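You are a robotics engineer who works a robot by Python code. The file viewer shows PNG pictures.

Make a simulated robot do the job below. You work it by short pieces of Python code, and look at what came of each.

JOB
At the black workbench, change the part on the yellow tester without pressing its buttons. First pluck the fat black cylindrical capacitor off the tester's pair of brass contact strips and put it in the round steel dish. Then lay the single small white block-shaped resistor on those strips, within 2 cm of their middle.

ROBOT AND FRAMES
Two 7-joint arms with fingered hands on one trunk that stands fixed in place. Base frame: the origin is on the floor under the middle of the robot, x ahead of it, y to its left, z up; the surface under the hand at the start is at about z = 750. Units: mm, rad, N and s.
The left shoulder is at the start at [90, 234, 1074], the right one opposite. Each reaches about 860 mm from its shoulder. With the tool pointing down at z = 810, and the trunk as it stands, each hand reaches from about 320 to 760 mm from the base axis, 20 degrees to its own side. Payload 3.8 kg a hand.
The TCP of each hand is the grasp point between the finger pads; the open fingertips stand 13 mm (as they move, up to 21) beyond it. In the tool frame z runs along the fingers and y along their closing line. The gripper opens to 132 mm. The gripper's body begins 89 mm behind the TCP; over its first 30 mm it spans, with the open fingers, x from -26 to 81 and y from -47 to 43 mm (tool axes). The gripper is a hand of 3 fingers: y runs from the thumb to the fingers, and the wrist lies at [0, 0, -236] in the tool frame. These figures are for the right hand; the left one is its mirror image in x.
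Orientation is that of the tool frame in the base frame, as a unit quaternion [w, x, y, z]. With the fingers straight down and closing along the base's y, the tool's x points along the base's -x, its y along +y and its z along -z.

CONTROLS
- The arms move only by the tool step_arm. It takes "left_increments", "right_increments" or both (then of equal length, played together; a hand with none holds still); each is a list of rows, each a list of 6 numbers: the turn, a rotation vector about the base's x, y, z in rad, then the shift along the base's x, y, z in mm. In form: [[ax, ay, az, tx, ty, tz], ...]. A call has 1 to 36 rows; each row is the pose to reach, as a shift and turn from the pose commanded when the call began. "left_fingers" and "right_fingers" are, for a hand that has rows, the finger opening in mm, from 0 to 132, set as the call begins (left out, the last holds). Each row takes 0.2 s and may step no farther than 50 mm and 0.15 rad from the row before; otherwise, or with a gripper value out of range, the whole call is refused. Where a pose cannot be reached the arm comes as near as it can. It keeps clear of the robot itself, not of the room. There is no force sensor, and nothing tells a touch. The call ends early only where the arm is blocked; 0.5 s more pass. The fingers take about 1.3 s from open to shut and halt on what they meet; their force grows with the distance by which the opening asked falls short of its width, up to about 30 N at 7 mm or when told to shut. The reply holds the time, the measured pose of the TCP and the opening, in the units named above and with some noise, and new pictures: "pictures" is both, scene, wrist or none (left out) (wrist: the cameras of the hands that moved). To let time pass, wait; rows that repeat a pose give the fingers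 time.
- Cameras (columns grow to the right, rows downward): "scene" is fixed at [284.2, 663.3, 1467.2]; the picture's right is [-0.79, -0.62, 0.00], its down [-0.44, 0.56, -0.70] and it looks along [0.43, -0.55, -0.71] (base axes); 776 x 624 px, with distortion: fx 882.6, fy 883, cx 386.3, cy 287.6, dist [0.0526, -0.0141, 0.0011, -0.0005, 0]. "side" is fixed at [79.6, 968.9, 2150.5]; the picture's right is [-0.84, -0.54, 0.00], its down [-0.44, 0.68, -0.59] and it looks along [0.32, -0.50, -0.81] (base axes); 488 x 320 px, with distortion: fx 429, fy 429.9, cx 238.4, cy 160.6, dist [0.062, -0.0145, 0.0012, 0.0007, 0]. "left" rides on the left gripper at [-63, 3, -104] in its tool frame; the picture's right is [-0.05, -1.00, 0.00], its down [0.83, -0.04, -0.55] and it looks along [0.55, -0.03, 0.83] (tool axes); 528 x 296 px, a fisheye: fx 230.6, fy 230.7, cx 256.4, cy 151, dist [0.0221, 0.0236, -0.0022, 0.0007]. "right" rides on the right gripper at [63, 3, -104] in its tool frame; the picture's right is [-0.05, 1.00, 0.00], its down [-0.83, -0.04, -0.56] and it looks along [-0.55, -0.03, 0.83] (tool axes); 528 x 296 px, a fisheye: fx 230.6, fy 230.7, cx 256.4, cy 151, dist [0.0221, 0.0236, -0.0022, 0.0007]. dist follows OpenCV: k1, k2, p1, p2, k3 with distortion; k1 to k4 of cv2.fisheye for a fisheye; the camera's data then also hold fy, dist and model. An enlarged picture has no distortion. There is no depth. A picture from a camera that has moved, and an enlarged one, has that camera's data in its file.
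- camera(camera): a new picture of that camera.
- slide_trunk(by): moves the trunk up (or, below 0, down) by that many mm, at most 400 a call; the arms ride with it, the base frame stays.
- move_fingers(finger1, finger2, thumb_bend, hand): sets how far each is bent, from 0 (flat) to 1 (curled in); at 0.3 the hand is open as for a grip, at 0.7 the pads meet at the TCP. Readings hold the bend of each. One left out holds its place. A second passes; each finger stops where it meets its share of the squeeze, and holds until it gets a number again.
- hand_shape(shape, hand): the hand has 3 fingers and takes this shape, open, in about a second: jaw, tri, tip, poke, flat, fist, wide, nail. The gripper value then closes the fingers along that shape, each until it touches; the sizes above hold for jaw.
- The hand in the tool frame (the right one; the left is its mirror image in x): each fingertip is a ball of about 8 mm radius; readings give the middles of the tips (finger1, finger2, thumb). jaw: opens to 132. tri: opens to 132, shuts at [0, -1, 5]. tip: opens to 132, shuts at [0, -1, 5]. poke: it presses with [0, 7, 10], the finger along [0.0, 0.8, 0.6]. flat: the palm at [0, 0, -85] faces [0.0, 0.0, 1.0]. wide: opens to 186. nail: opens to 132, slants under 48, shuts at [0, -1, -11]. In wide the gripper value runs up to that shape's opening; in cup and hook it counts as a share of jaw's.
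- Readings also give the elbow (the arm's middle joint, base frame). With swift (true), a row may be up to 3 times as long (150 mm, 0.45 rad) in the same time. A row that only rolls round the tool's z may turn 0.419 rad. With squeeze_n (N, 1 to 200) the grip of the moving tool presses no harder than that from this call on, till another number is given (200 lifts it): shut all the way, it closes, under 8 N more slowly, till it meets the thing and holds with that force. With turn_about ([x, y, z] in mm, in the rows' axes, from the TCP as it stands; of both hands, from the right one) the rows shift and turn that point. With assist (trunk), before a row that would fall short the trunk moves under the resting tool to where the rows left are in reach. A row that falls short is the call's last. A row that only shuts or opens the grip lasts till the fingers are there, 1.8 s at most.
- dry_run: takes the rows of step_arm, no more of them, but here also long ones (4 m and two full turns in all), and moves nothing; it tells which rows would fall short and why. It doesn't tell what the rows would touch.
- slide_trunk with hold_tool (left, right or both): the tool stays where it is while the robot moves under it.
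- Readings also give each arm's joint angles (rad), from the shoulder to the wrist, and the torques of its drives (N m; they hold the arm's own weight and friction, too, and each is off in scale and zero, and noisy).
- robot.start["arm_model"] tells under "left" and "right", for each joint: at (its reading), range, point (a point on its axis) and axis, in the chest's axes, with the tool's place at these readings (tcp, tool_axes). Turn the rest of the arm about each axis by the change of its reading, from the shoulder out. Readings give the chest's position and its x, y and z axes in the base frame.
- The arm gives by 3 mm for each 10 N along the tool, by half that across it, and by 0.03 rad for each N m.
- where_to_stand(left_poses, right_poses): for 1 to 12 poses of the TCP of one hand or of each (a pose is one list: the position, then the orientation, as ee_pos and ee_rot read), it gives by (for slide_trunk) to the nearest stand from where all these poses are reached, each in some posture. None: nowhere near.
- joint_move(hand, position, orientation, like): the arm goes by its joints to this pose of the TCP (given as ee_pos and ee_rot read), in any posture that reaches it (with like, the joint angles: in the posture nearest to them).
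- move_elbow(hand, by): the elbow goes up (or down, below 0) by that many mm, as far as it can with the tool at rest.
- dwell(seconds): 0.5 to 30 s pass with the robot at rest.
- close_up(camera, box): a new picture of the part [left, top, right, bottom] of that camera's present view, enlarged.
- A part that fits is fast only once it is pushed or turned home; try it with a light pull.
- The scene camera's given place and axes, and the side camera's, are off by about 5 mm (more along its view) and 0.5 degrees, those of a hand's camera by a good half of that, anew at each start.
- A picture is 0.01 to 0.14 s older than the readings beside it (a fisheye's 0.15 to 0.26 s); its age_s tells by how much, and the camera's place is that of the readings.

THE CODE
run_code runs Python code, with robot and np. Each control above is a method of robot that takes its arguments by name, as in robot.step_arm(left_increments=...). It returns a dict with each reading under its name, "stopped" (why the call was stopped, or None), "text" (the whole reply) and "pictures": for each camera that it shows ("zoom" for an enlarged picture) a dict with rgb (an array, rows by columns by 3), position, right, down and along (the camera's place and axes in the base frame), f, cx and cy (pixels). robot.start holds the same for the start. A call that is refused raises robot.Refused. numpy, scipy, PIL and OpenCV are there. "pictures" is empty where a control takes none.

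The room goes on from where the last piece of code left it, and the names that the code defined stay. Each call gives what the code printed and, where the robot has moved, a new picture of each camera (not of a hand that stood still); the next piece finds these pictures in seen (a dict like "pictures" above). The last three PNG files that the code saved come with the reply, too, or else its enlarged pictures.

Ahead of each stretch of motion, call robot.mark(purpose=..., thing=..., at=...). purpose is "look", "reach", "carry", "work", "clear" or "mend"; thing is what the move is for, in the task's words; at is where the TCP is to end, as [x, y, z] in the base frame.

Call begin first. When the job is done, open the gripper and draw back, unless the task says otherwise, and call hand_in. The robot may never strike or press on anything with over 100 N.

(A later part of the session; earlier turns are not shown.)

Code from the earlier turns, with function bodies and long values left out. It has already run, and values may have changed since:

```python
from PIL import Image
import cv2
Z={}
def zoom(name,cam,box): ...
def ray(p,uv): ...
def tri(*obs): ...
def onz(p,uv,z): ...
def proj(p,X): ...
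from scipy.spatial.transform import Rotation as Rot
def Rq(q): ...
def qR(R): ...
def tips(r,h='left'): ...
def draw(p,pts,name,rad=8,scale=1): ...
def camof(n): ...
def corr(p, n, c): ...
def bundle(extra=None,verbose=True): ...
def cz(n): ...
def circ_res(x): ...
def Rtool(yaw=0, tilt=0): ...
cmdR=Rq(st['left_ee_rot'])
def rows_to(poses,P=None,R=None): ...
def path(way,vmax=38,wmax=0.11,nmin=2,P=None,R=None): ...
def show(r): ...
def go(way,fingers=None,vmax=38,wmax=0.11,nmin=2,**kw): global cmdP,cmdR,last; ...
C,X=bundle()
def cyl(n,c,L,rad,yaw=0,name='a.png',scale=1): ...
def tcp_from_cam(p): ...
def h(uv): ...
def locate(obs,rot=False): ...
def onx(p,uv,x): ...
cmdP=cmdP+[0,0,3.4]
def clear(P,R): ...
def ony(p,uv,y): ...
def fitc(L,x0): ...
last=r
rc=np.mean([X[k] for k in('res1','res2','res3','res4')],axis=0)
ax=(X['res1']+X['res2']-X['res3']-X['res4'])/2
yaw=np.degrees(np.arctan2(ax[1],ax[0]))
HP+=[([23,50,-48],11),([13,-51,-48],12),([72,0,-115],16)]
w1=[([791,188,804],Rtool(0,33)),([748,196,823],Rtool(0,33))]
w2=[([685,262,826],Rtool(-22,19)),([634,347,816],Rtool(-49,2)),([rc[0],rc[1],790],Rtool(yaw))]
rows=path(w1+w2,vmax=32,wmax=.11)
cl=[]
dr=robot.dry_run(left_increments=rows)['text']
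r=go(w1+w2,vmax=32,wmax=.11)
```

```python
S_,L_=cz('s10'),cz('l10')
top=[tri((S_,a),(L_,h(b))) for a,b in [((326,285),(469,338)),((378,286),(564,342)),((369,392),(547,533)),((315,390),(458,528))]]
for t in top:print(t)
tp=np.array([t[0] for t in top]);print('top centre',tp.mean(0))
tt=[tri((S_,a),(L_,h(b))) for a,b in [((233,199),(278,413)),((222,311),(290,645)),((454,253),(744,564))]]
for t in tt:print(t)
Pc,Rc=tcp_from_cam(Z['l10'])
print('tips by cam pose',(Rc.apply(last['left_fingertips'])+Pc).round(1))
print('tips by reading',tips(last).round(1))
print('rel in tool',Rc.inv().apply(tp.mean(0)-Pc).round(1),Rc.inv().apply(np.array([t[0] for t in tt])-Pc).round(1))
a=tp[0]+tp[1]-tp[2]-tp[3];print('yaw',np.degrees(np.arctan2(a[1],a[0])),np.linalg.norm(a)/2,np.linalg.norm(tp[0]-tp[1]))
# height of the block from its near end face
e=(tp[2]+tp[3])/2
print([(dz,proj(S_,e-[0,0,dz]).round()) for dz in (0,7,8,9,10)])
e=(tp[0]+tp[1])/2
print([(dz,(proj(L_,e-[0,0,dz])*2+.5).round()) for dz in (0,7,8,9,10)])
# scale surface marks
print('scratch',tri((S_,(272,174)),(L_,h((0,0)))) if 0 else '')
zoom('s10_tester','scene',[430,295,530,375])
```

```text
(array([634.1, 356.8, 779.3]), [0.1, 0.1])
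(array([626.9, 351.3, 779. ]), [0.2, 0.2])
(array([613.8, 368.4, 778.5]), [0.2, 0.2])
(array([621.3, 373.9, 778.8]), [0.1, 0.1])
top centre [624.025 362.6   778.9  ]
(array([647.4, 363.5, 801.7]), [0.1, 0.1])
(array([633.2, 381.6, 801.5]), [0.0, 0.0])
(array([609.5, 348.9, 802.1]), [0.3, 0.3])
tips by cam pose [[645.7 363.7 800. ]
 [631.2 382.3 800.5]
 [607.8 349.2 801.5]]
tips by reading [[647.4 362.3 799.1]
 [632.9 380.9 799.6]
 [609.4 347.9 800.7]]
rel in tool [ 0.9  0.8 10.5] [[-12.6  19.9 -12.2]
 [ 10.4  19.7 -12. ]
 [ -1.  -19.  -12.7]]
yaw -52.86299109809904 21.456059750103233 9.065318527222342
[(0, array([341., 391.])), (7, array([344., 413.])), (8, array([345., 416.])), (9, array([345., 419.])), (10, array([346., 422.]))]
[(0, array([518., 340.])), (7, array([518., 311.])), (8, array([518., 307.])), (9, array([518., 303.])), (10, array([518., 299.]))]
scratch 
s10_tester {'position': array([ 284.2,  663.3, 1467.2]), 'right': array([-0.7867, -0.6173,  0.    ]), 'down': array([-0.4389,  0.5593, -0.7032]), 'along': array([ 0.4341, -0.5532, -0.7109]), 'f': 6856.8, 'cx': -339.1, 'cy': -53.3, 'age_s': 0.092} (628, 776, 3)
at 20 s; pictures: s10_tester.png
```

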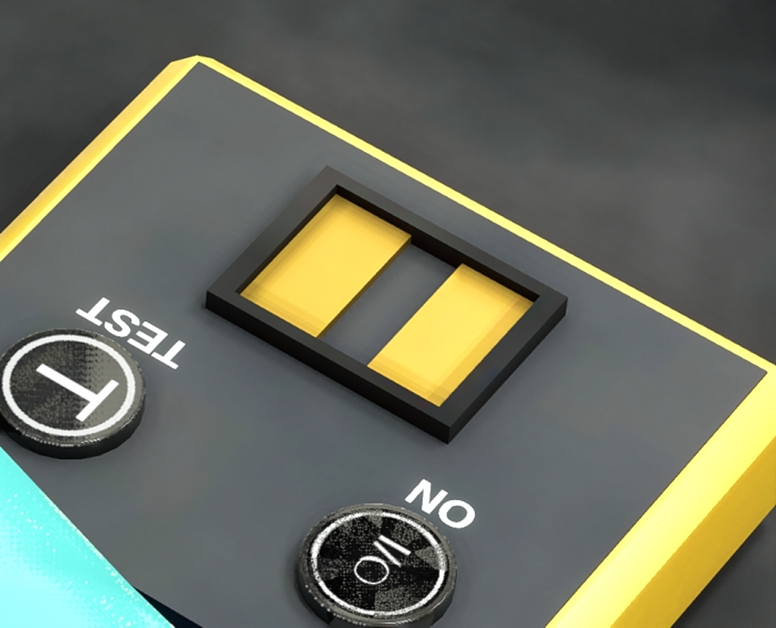

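```python
r=go([([623.7,362.6,769.6],Rtool(-52.8))],vmax=9)
zoom('l11','left',[175,75,345,215]);print(tcp_from_cam(Z['l11'])[0])
zoom('s11','scene',[230,390,380,510])
zoom('s11b','scene',[320,480,440,600])
```

```text
4 rows
stopped None
t 20.9
left_ee_pos [622.6, 360.3, 768.9]
left_ee_rot [0.001, 0.445, 0.895, 0.0]
left_gripper_width 20.0
left_bend [0.69, 0.69, 0.52]
left_fingertips [[-11.5, 18.7, -10.5], [12.1, 18.6, -11.0], [0.3, -20.2, -12.1]]
left_joint angles [1.721, 1.168, -1.314, 1.155, -1.511, 1.398, -2.119]
left_joint torques [22.43, 6.37, 6.23, 0.13, -0.1, -0.09, 0.1]
left_elbow [341.3, 443.3, 1055.8]
chest position [44.1, -0.3, 1063.8]
l11 {'position': array([662.6, 313.7, 873.5]), 'right': array([-7.661e-01, -6.426e-01, -3.000e-04]), 'down': array([-0.5347,  0.6373,  0.555 ]), 'along': array([-0.3564,  0.4255, -0.8318]), 'f': 662.3, 'cx': 251.6, 'cy': 283.6, 'age_s': 0.183} (528, 528, 3)
[621.99719992 362.46929181 769.89822008]
s11 {'position': array([ 284.2,  663.3, 1467.2]), 'right': array([-0.7867, -0.6173,  0.    ]), 'down': array([-0.4389,  0.5593, -0.7032]), 'along': array([ 0.4341, -0.5532, -0.7109]), 'f': 4576.4, 'cx': 808.1, 'cy': -524.4, 'age_s': 0.069} (628, 776, 3)
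s11b {'position': array([ 284.2,  663.3, 1467.2]), 'right': array([-0.7867, -0.6173,  0.    ]), 'down': array([-0.4389,  0.5593, -0.7032]), 'along': array([ 0.4341, -0.5532, -0.7109]), 'f': 4689.2, 'cx': 421.2, 'cy': -1018.4, 'age_s': 0.069} (628, 776, 3)
at 21 s; pictures: scene, left, side, l11.png, s11.png, s11b.png
```

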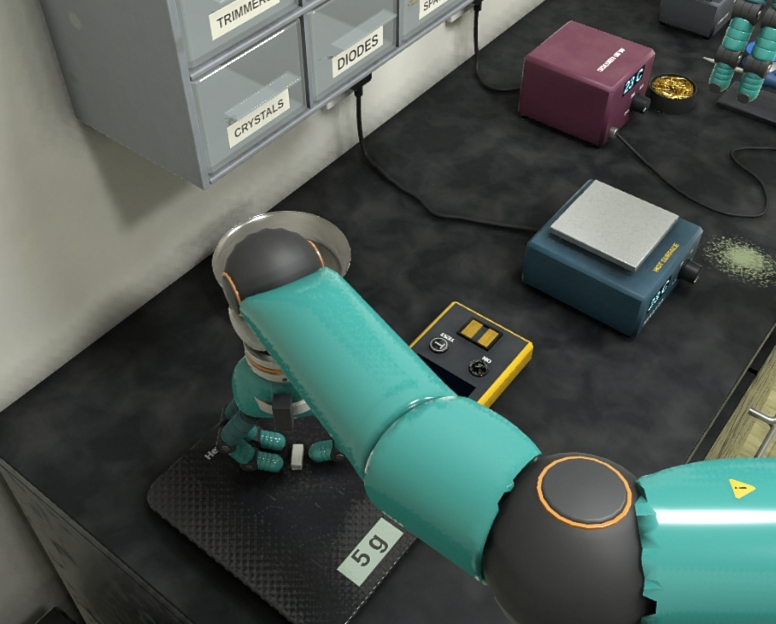

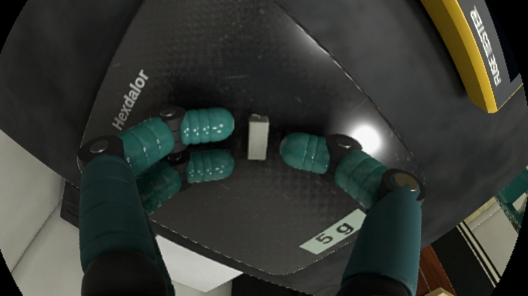

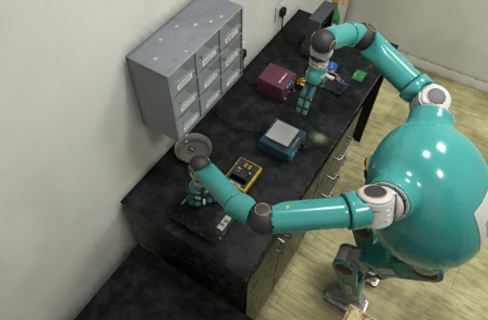

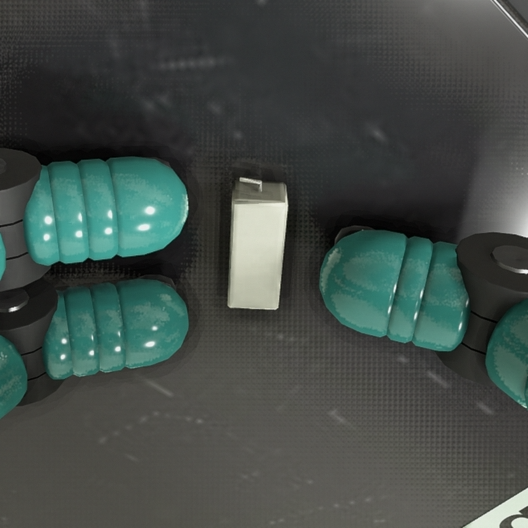

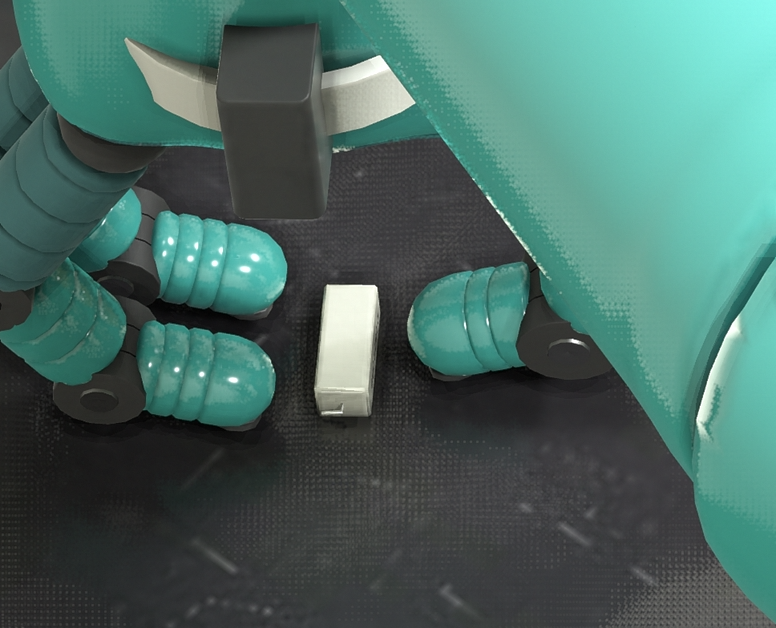

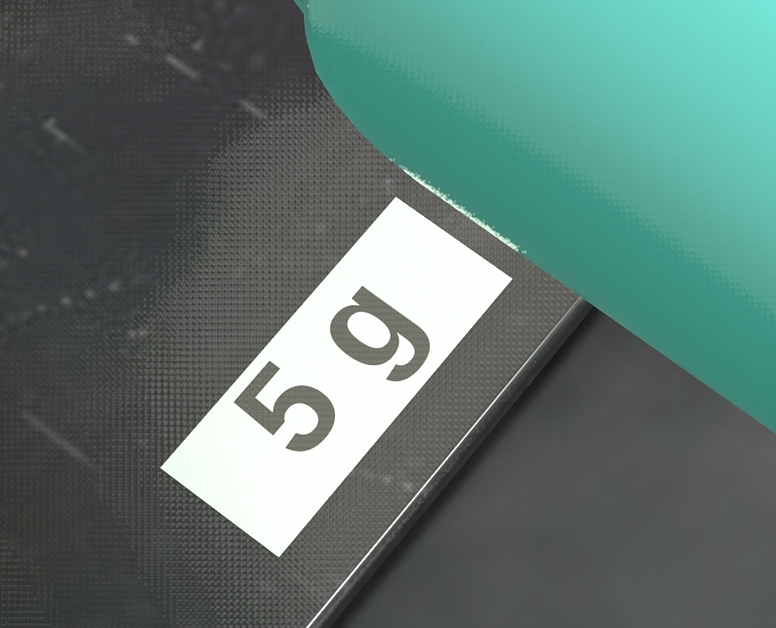

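```python
S_,L_=cz('s11'),cz('l11')
top=[tri((S_,a),(L_,b)) for a,b in [((326,285),(232.5,199)),((378,286),(287,202)),((369,392),(279,310)),((315,390),(227.5,307))]]
tp=np.array([t[0] for t in top]);print('top centre',tp.mean(0),[t[1] for t in top])
tt=[tri((S_,a),(L_,h(b))) for a,b in [((242,268),(278,413)),((229,380),(290,645)),((459,323),(744,564))]]
for t in tt:print(t)
Pc,Rc=tcp_from_cam(Z['l11'])
print('tips rel. to block top centre (tool axes)',Rc.inv().apply(np.array([t[0] for t in tt])-tp.mean(0)).round(1))
# nail corners from the scene picture, on the plane 5.5 mm to the near side of each tip
for nm,uv,i in(('f1',(266,318),0),('f2',(254,429),1),('th',(434,379),2)):
    o,d=ray(S_,uv);o=Rc.inv().apply(o-tt[i][0]);d=Rc.inv().apply(d);print(nm,(o+d*(5.5-o[0])/d[0]).round(1))
```

```text
top centre [624.    361.8   778.075] [[0.5, 0.5], [0.3, 0.3], [0.5, 0.5], [0.5, 0.5]]
(array([646. , 364.4, 782.7]), [0.6, 0.6])
(array([632.1, 382.7, 782.3]), [0.6, 0.6])
(array([608.2, 350.2, 783.5]), [0.0, 0.0])
tips rel. to block top centre (tool axes) [[-11.2  19.1  -4.6]
 [ 11.8  19.1  -4.2]
 [  0.3 -19.6  -5.4]]
f1 [ 5.5 -3.6  7.4]
f2 [ 5.5 -3.6  6.7]
th [5.5 4.6 9.5]
at 21 s; pictures: none, as the robot has not moved
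```

```python
r=robot.step_arm(left_increments=[[0,0,0,0,0,-2.0]]);cmdP=cmdP+[0,0,-2.0];show(r)
r=robot.step_arm(left_increments=[[0,0,0,0,0,0]],left_fingers=0,squeeze_n=5);last=r;show(r)
zoom('l12','left',[175,75,345,215]);print(tcp_from_cam(Z['l12'])[0])
zoom('s12','scene',[230,390,380,510])
```

```text
stopped None
t 21.6
left_ee_pos [623.5, 360.7, 767.9]
left_ee_rot [0.001, 0.445, 0.895, 0.0]
left_gripper_width 20.0
left_bend [0.69, 0.69, 0.52]
left_fingertips [[-11.5, 18.7, -10.5], [12.1, 18.6, -11.0], [0.3, -20.2, -12.1]]
left_joint angles [1.719, 1.168, -1.316, 1.155, -1.513, 1.396, -2.119]
left_joint torques [22.11, 5.65, 6.23, -0.39, -0.07, -0.09, 0.03]
left_elbow [342.2, 440.6, 1055.3]
chest position [44.1, -0.3, 1063.8]
stopped None
t 22.8
left_ee_pos [623.5, 360.7, 767.8]
left_ee_rot [0.001, 0.445, 0.895, 0.0]
left_gripper_width 6.0
left_bend [0.74, 0.74, 0.89]
left_fingertips [[-11.5, 9.9, -11.4], [12.2, 10.1, -9.9], [-0.1, -13.4, -12.2]]
left_joint angles [1.719, 1.168, -1.316, 1.155, -1.513, 1.396, -2.119]
left_joint torques [22.25, 5.81, 6.24, -0.12, -0.05, -0.06, 0.04]
left_elbow [342.2, 440.6, 1055.3]
chest position [44.2, -0.3, 1063.8]
l12 {'position': array([665. , 312.6, 871.1]), 'right': array([-7.641e-01, -6.451e-01, -1.000e-04]), 'down': array([-0.5362,  0.6351,  0.556 ]), 'along': array([-0.3586,  0.425 , -0.8312]), 'f': 662.3, 'cx': 251.6, 'cy': 283.6, 'age_s': 0.174} (528, 528, 3)
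[624.14176737 361.31920331 767.57510418]
s12 {'position': array([ 284.2,  663.3, 1467.2]), 'right': array([-0.7867, -0.6173,  0.    ]), 'down': array([-0.4389,  0.5593, -0.7032]), 'along': array([ 0.4341, -0.5532, -0.7109]), 'f': 4576.4, 'cx': 808.1, 'cy': -524.4, 'age_s': 0.094} (628, 776, 3)
at 23 s; pictures: scene, left, side, l12.png, s12.png
```

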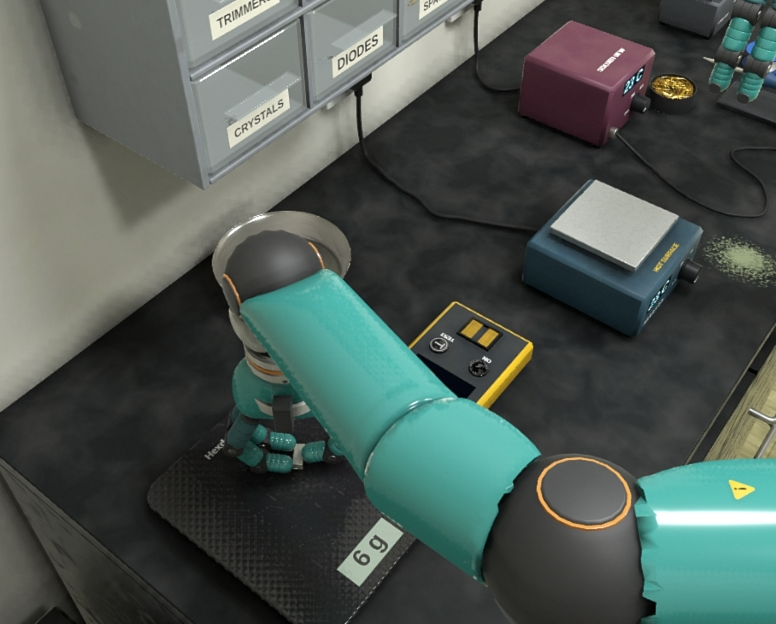

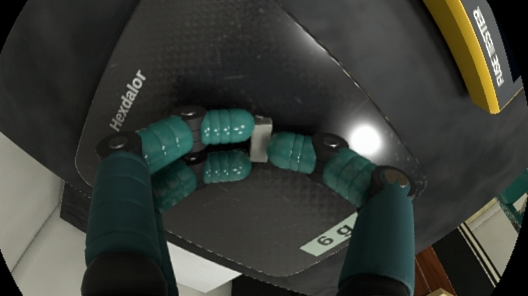

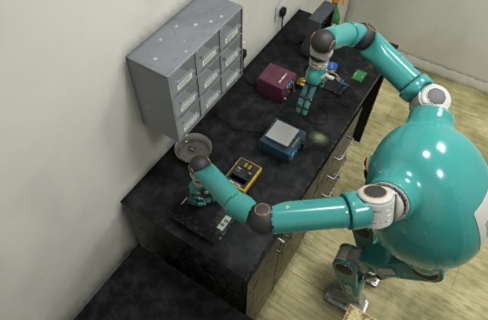

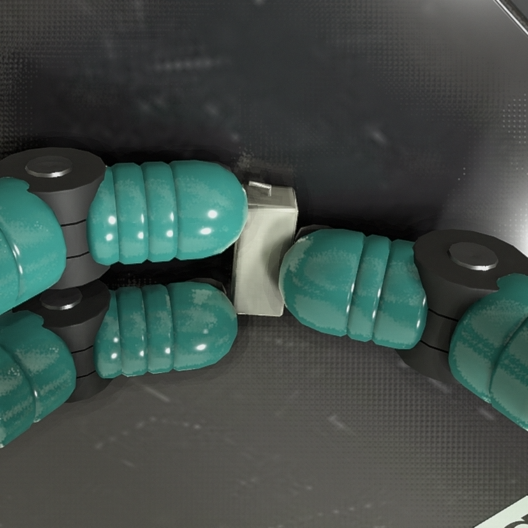

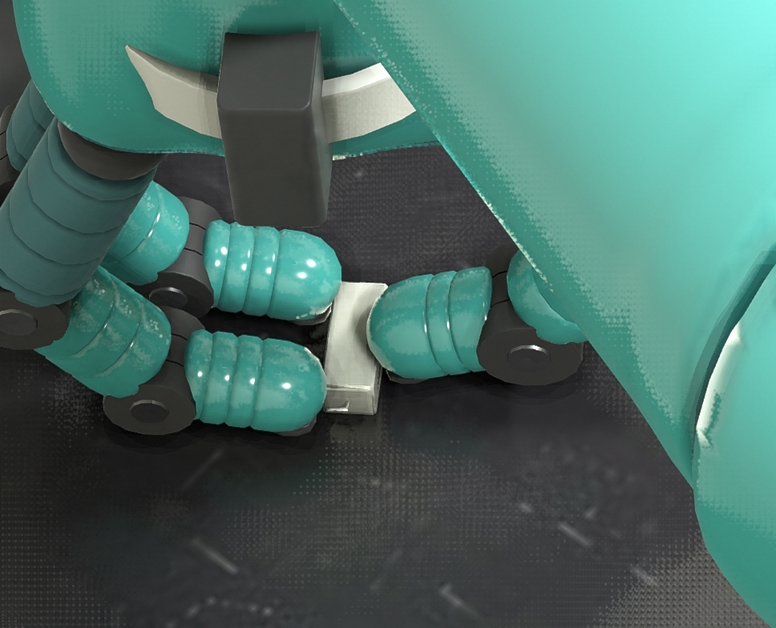

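```python
robot.mark(purpose='carry',thing='small white block-shaped resistor',at=[571.5,142.5,785])
r=go([(cmdP+[0,0,30],cmdR)],vmax=8)
zoom('l13','left',[175,75,345,215]);print(tcp_from_cam(Z['l13'])[0])
zoom('s13','scene',[230,370,380,490])
```

```text
6 rows
stopped None
t 24.4
left_ee_pos [624.9, 363.1, 796.4]
left_ee_rot [0.001, 0.445, 0.895, 0.0]
left_gripper_width 4.7
left_bend [0.74, 0.73, 0.88]
left_fingertips [[-11.7, 9.0, -10.0], [12.2, 10.1, -9.9], [-0.5, -12.5, -12.2]]
left_joint angles [1.759, 1.189, -1.3, 1.166, -1.503, 1.45, -2.119]
left_joint torques [23.06, 6.0, 6.43, 0.07, -0.04, -0.01, 0.1]
left_elbow [338.6, 442.2, 1067.8]
chest position [44.1, -0.3, 1063.9]
l13 {'position': array([665.7, 313.5, 900.2]), 'right': array([-0.7658, -0.6431,  0.0009]), 'down': array([-0.5346,  0.6372,  0.5551]), 'along': array([-0.3576,  0.4246, -0.8318]), 'f': 662.3, 'cx': 251.6, 'cy': 283.6, 'age_s': 0.166} (528, 528, 3)
[624.95820553 362.16832728 796.60530852]
s13 {'position': array([ 284.2,  663.3, 1467.2]), 'right': array([-0.7867, -0.6173,  0.    ]), 'down': array([-0.4389,  0.5593, -0.7032]), 'along': array([ 0.4341, -0.5532, -0.7109]), 'f': 4576.4, 'cx': 808.1, 'cy': -421.6, 'age_s': 0.086} (628, 776, 3)
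at 24 s; pictures: scene, left, side, l13.png, s13.png
```

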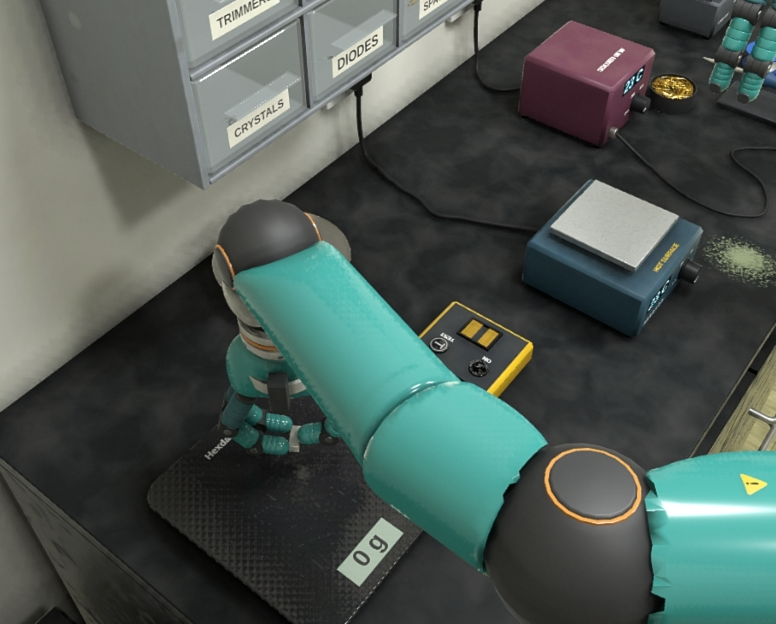

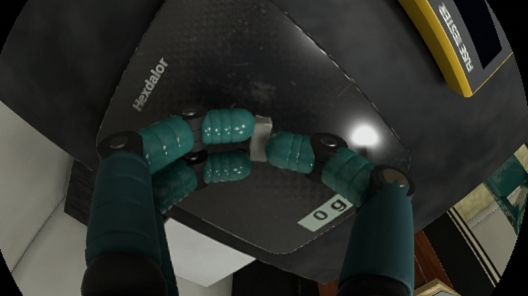

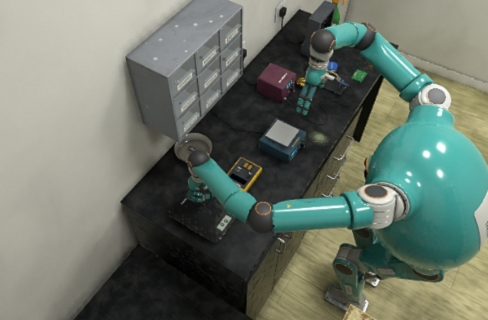

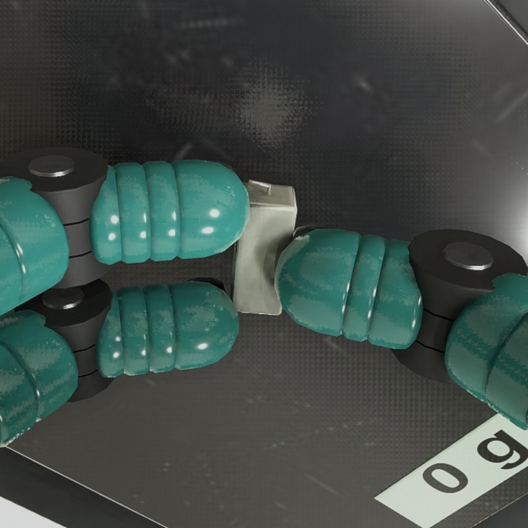

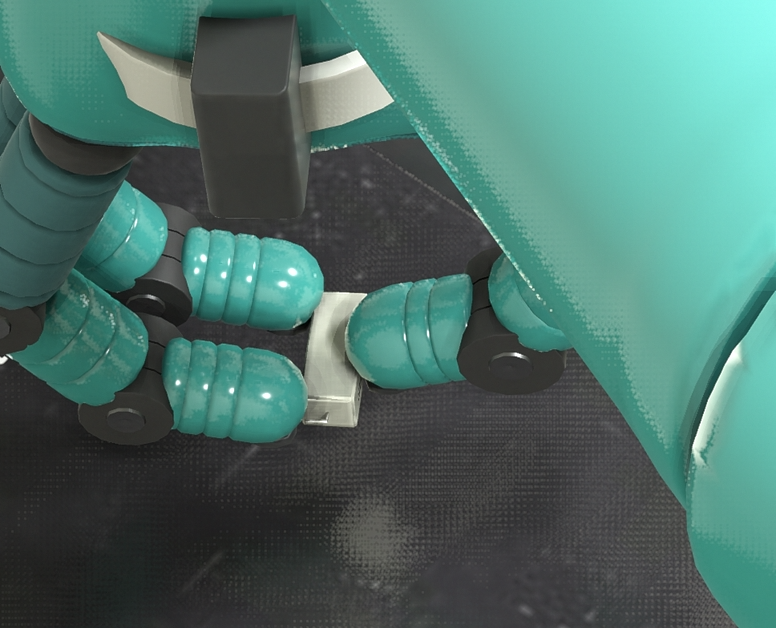

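```python
way=[([615,325,818],Rtool(-44)),([583,190,824],Rtool(-9)),([572.5,147,813],Rtool(0)),([571.5,142.8,796],Rtool(1))]
rows=path(way,vmax=28,wmax=.11)
print(np.round([cmdP+rw[3:] for rw in rows]))
dr=robot.dry_run(left_increments=rows)['text'];print(dr)
if dr.startswith('every row'):
    r=go(way,vmax=28,wmax=.11)
    zoom('l14','left',[175,75,345,215]);print(tcp_from_cam(Z['l14'])[0])
    draw(cz('l14'),[X[k] for k in('fr_front','fr_right','fr_left','fr_back','T','grey_back')],'a.png',rad=0.3,scale=2)
```

```text
[[622. 355. 803.]
 [617. 333. 816.]
 [611. 309. 819.]
 [606. 285. 821.]
 [600. 262. 822.]
 [595. 238. 823.]
 [589. 214. 824.]
 [583. 189. 824.]
 [575. 159. 819.]
 [572. 144. 807.]
 [572. 143. 796.]]
every row is in reach
left fingertips at the last pose, as now bent (base frame): [[583.0, 152.0, 805.0], [559.0, 152.0, 806.0], [572.0, 130.0, 807.0]]
11 rows
stopped None
t 27.1
left_ee_pos [572.7, 143.1, 797.0]
left_ee_rot [0.001, -0.008, 1.0, -0.001]
left_gripper_width 4.8
left_bend [0.74, 0.74, 0.58]
left_fingertips [[-11.5, 9.1, -10.9], [12.2, 10.1, -9.9], [-0.1, -12.5, -11.7]]
left_joint angles [1.868, 0.948, -1.346, 1.515, -1.566, 1.459, -0.572]
left_joint torques [23.64, 4.24, 6.89, 0.4, -0.14, -0.04, 0.09]
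left_elbow [384.0, 371.9, 1063.8]
chest position [43.7, -0.4, 1063.6]
l14 {'position': array([635.1, 148.5, 901.5]), 'right': array([ 0.0675, -0.9977,  0.0031]), 'down': array([-0.8312, -0.0545,  0.5533]), 'along': array([-0.5519, -0.0399, -0.833 ]), 'f': 662.3, 'cx': 251.6, 'cy': 283.6, 'age_s': 0.17} (528, 528, 3)
[572.00688479 144.10515703 797.76811402]
at 27 s; pictures: scene, left, side, l14.png, a.png
```

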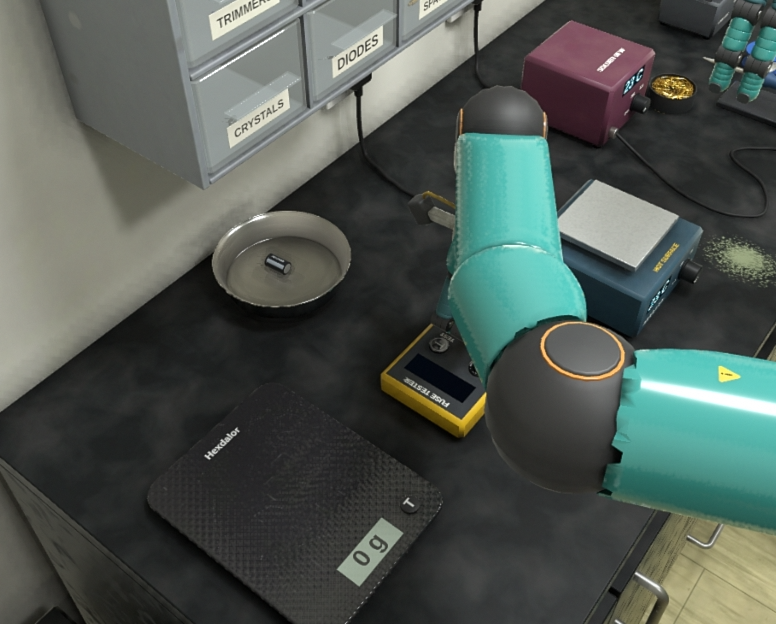

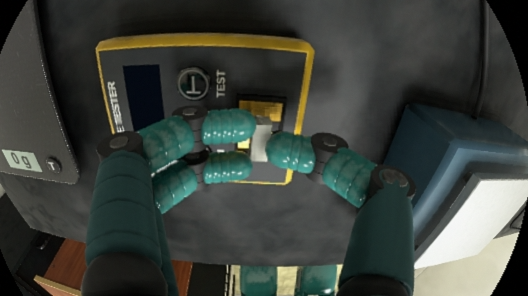

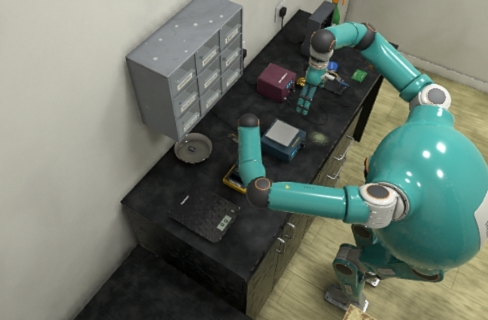

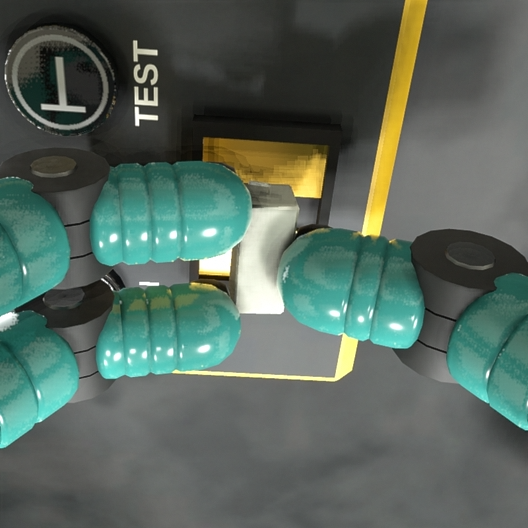

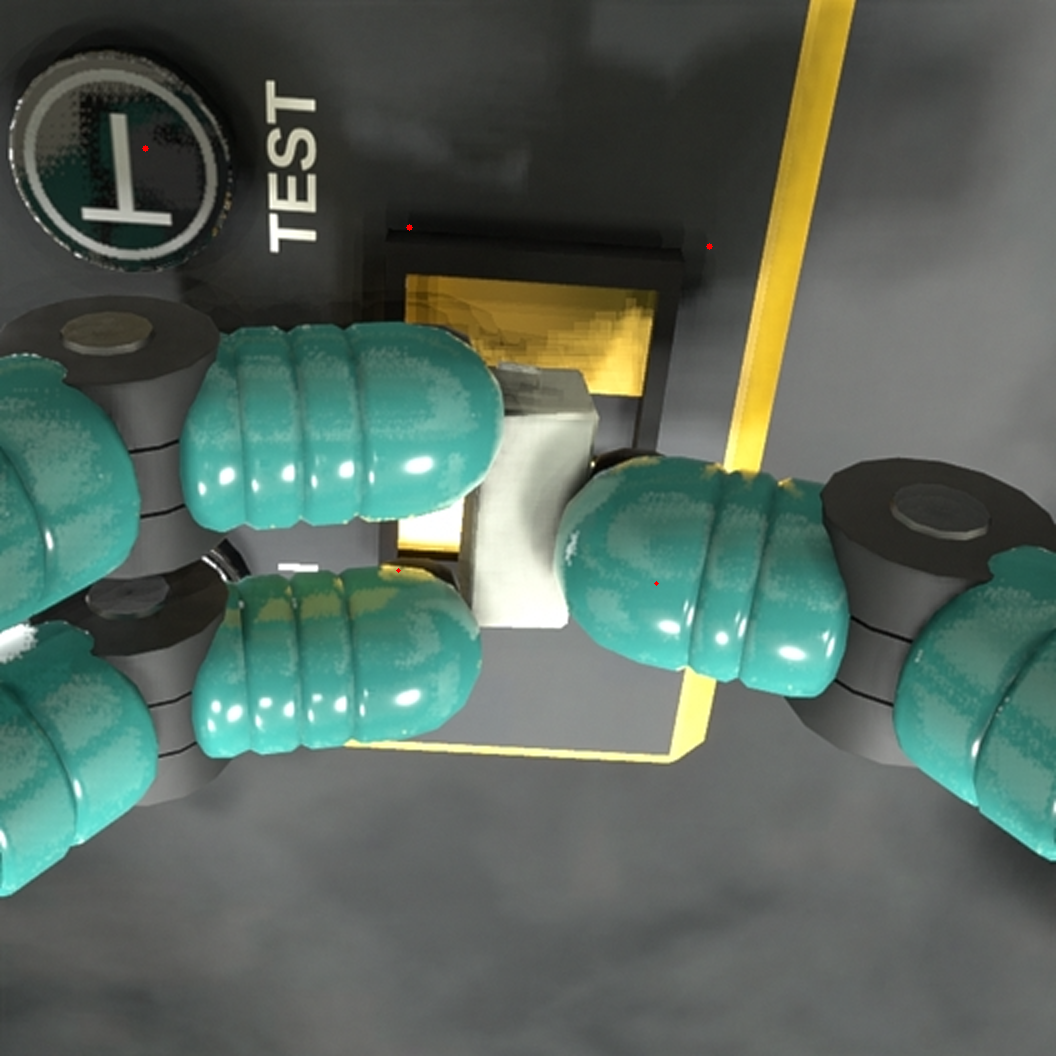

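```python
robot.mark(purpose='carry',thing='small white block-shaped resistor',at=[571.5,144.5,782.6])
r=go([([571.5,144.5,782.6],Rtool(1))],vmax=7)
zoom('l15','left',[175,75,345,215]);print(tcp_from_cam(Z['l15'])[0])
draw(cz('l15'),[X[k] for k in('fr_front','fr_right','fr_left','fr_back','T','grey_back')],'a.png',rad=0.3,scale=2)
```

```text
4 rows
stopped None
t 28.2
left_ee_pos [572.3, 144.0, 782.0]
left_ee_rot [0.001, -0.007, 1.0, -0.002]
left_gripper_width 4.8
left_bend [0.74, 0.74, 0.58]
left_fingertips [[-11.5, 9.1, -10.9], [12.2, 10.1, -9.9], [-0.1, -12.5, -11.7]]
left_joint angles [1.847, 0.941, -1.353, 1.51, -1.581, 1.438, -0.576]
left_joint torques [23.98, 4.68, 6.92, 0.56, -0.14, -0.07, 0.1]
left_elbow [382.3, 369.7, 1059.1]
chest position [43.7, -0.4, 1063.6]
l15 {'position': array([635.6, 149.2, 887. ]), 'right': array([ 0.0659, -0.9978,  0.0041]), 'down': array([-0.8303, -0.0525,  0.5548]), 'along': array([-0.5534, -0.04  , -0.832 ]), 'f': 662.3, 'cx': 251.6, 'cy': 283.6, 'age_s': 0.181} (528, 528, 3)
[572.31973013 144.7872283  783.38294112]
at 28 s; pictures: scene, left, side, l15.png, a.png
```

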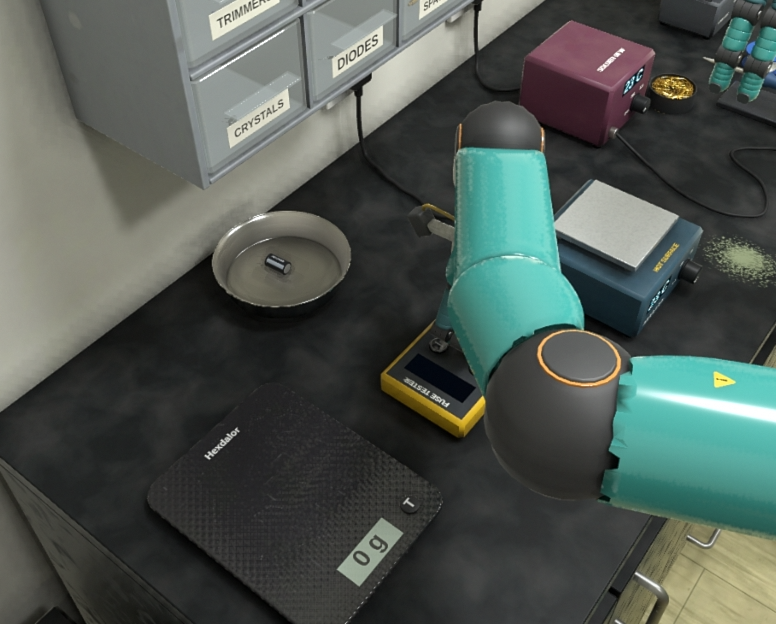

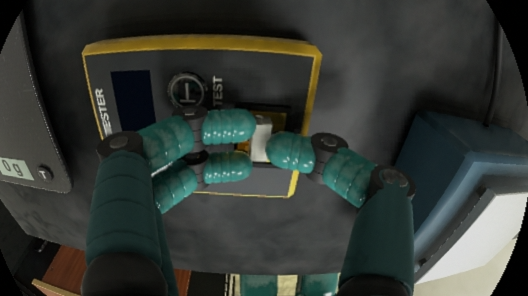

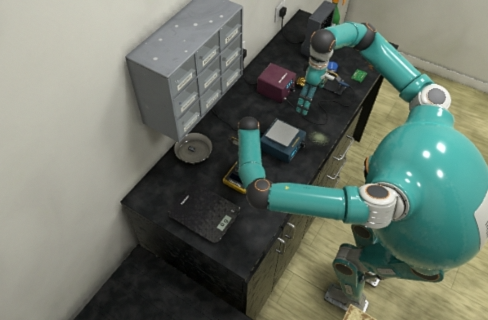

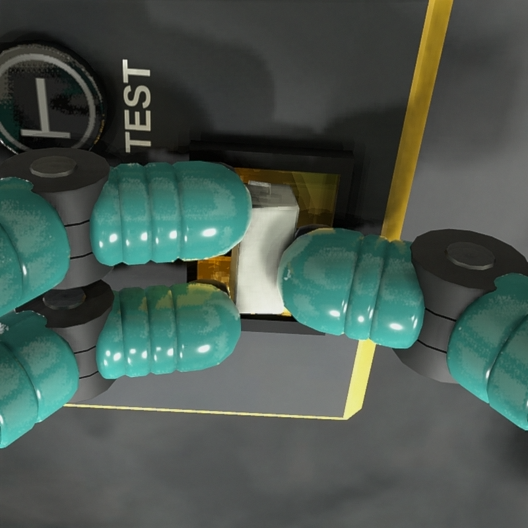

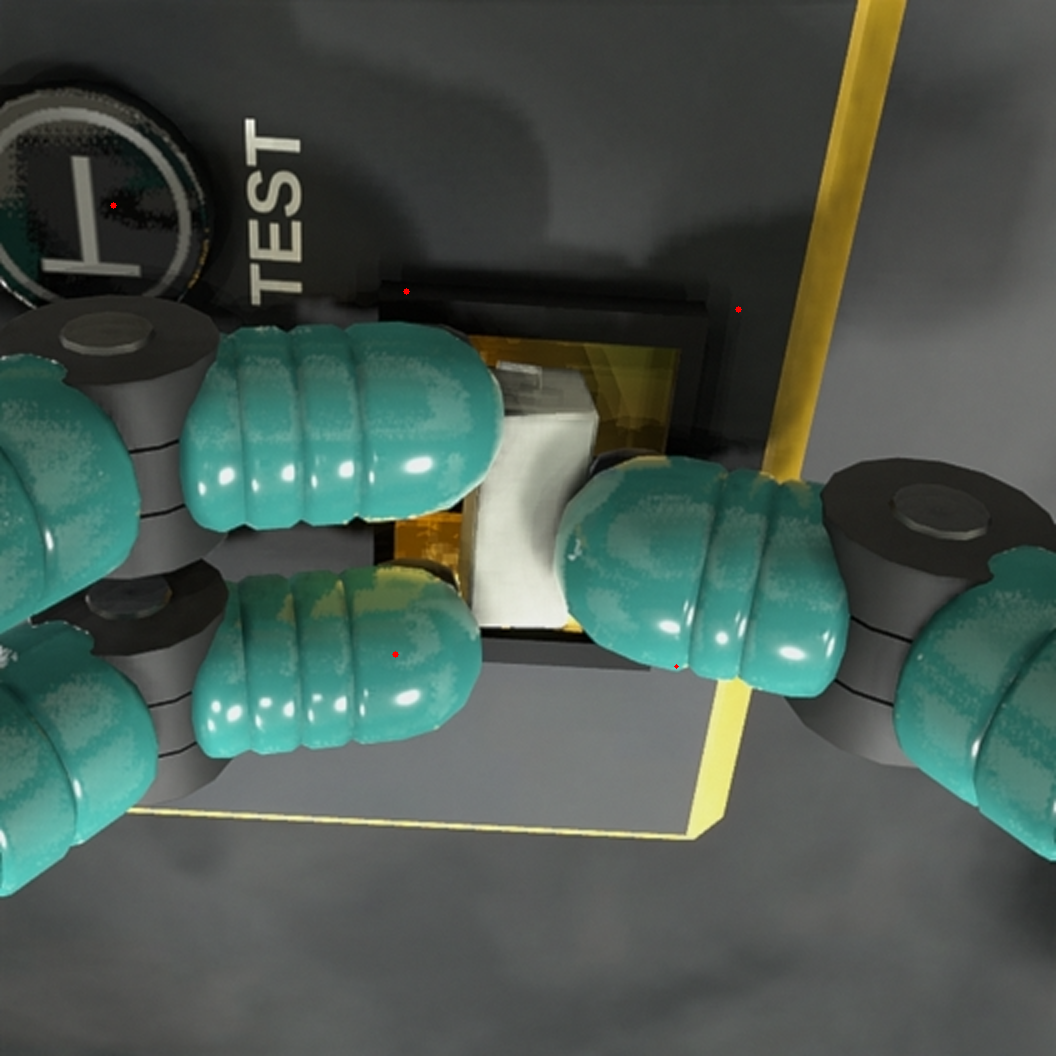

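```python
robot.mark(purpose='clear',thing='small white block-shaped resistor',at=[500,235,930])
r=robot.step_arm(left_increments=[[0,0,0,0,0,0]],left_fingers=14);last=r;show(r)
zoom('l16','left',[175,75,345,215]);print(tcp_from_cam(Z['l16'])[0])
Image.fromarray(cv2.resize(Z['l16']['rgb'],None,fx=2,fy=2,interpolation=cv2.INTER_CUBIC)).save('a.png')
```

```text
stopped None
t 29.4
left_ee_pos [572.5, 144.1, 782.3]
left_ee_rot [0.001, -0.008, 1.0, -0.002]
left_gripper_width 13.0
left_bend [0.71, 0.72, 0.55]
left_fingertips [[-11.9, 14.8, -11.5], [11.7, 15.6, -10.8], [-0.6, -16.3, -10.9]]
left_joint angles [1.847, 0.941, -1.353, 1.51, -1.581, 1.438, -0.576]
left_joint torques [24.2, 4.39, 7.03, 0.27, -0.05, -0.03, 0.04]
left_elbow [382.3, 369.7, 1059.1]
chest position [43.7, -0.4, 1063.6]
l16 {'position': array([635.7, 149.3, 887.3]), 'right': array([ 0.0661, -0.9978,  0.004 ]), 'down': array([-0.8307, -0.0527,  0.5542]), 'along': array([-0.5528, -0.0399, -0.8323]), 'f': 662.3, 'cx': 251.6, 'cy': 283.6, 'age_s': 0.159} (528, 528, 3)
[572.49182537 144.89481158 783.63862351]
at 29 s; pictures: scene, left, side, l16.png, a.png
```

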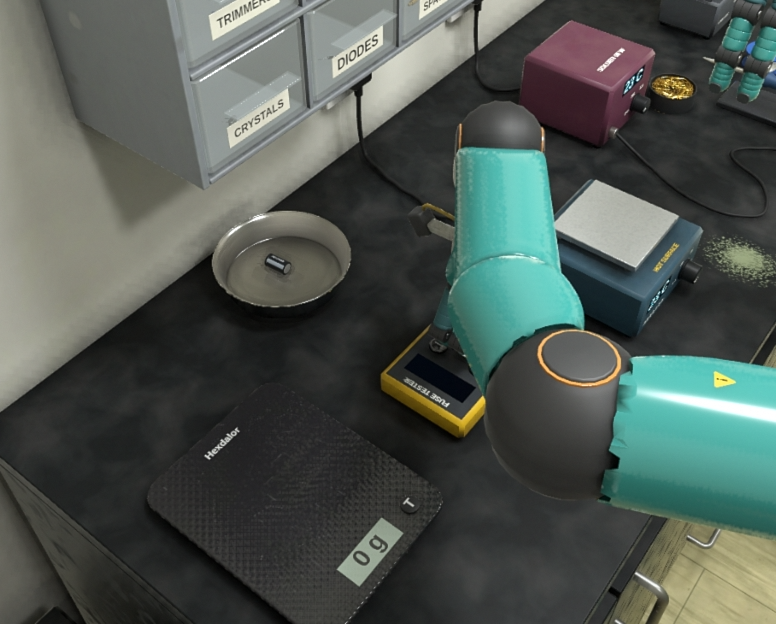

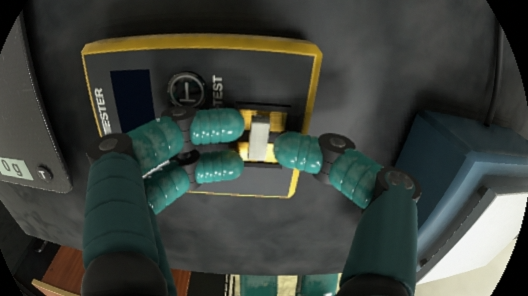

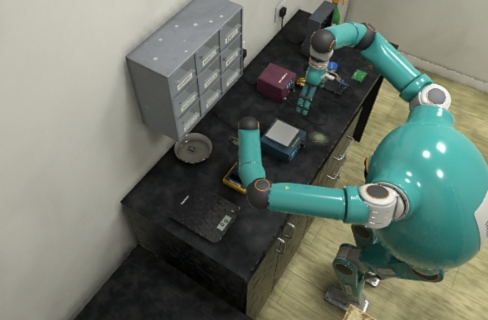

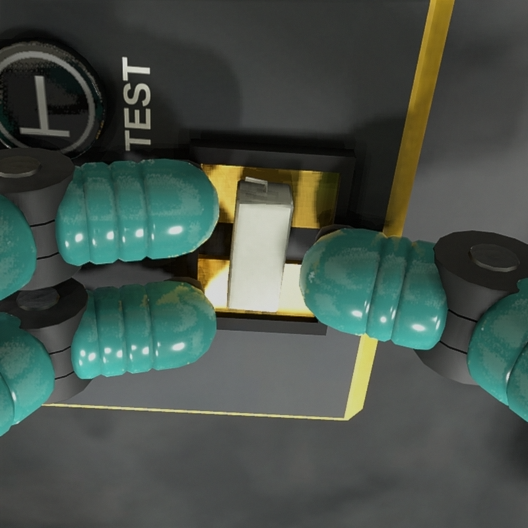

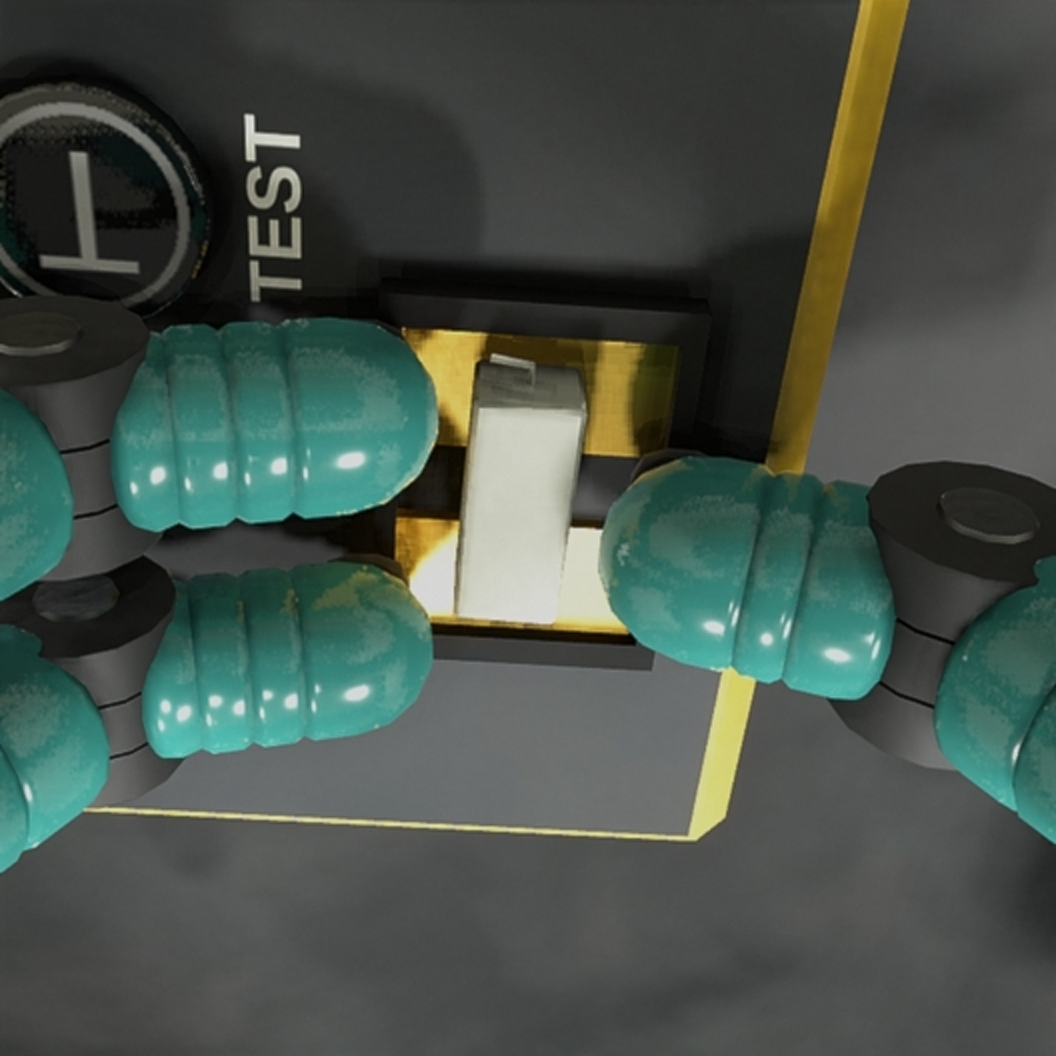

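```python
robot.mark(purpose='clear',thing='small white block-shaped resistor',at=[430,235,960])
w1=[(cmdP+[0,0,48],cmdR)];w2=[([540,165,895],Rtool(0)),([430,235,960],Rtool(0))]
dr=robot.dry_run(left_increments=rows_to(w1+w2))['text'];print(dr)
if dr.startswith('every row'):
    r=go(w1,vmax=22)
    r=go(w2,fingers=132,vmax=38)
    zoom('f_tester','scene',[420,290,540,386])
    zoom('f_dish','scene',[195,190,370,330])
    zoom('f_right','right',[330,85,385,140])
```

```text
every row is in reach
left fingertips at the last pose, as now bent (base frame): [[442.0, 250.0, 970.0], [418.0, 250.0, 970.0], [430.0, 218.0, 970.0]]
4 rows
stopped None
t 30.4
left_ee_pos [572.4, 143.6, 830.3]
left_ee_rot [0.002, -0.008, 1.0, -0.002]
left_gripper_width 13.7
left_bend [0.71, 0.71, 0.55]
left_fingertips [[-11.9, 14.8, -11.5], [11.7, 15.6, -10.8], [-0.6, -16.3, -10.9]]
left_joint angles [1.93, 0.974, -1.344, 1.522, -1.513, 1.501, -0.579]
left_joint torques [23.74, 3.93, 6.99, -0.33, 0.01, 0.03, 0.01]
left_elbow [380.4, 375.0, 1085.9]
chest position [43.7, -0.4, 1063.8]
8 rows
stopped None
t 32.4
left_ee_pos [430.9, 235.1, 959.6]
left_ee_rot [0.002, -0.002, 1.0, -0.002]
left_gripper_width 131.3
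left_bend [0.3, 0.3, 0.3]
left_fingertips [[-12.1, 73.4, 5.3], [11.4, 74.2, 5.4], [-0.3, -75.1, 3.7]]
left_joint angles [2.012, 1.484, -1.157, 2.1, -1.246, 1.67, -0.452]
left_joint torques [16.53, 2.53, 6.34, -1.55, 0.04, 0.03, -0.03]
left_elbow [275.4, 487.7, 1153.8]
chest position [42.1, 0.2, 1068.6]
f_tester {'position': array([ 284.2,  663.3, 1467.2]), 'right': array([-0.7867, -0.6173,  0.    ]), 'down': array([-0.4389,  0.5593, -0.7032]), 'along': array([ 0.4341, -0.5532, -0.7109]), 'f': 5715.6, 'cx': -218.1, 'cy': -11.7, 'age_s': 0.115} (628, 776, 3)
f_dish {'position': array([ 284.2,  663.3, 1467.2]), 'right': array([-0.7867, -0.6173,  0.    ]), 'down': array([-0.4389,  0.5593, -0.7032]), 'along': array([ 0.4341, -0.5532, -0.7109]), 'f': 3925.9, 'cx': 848.3, 'cy': 436.8, 'age_s': 0.115} (628, 776, 3)
f_right {'position': array([ 373.8,  -46.3, 1175.4]), 'right': array([ 5.200e-02,  9.986e-01, -4.000e-04]), 'down': array([ 0.8306, -0.043 ,  0.5552]), 'along': array([ 0.5544, -0.0292, -0.8317]), 'f': 1733.9, 'cx': -571.9, 'cy': 588.7, 'age_s': 0.17} (528, 528, 3)
at 32 s; pictures: scene, left, side, f_tester.png, f_dish.png, f_right.png
```

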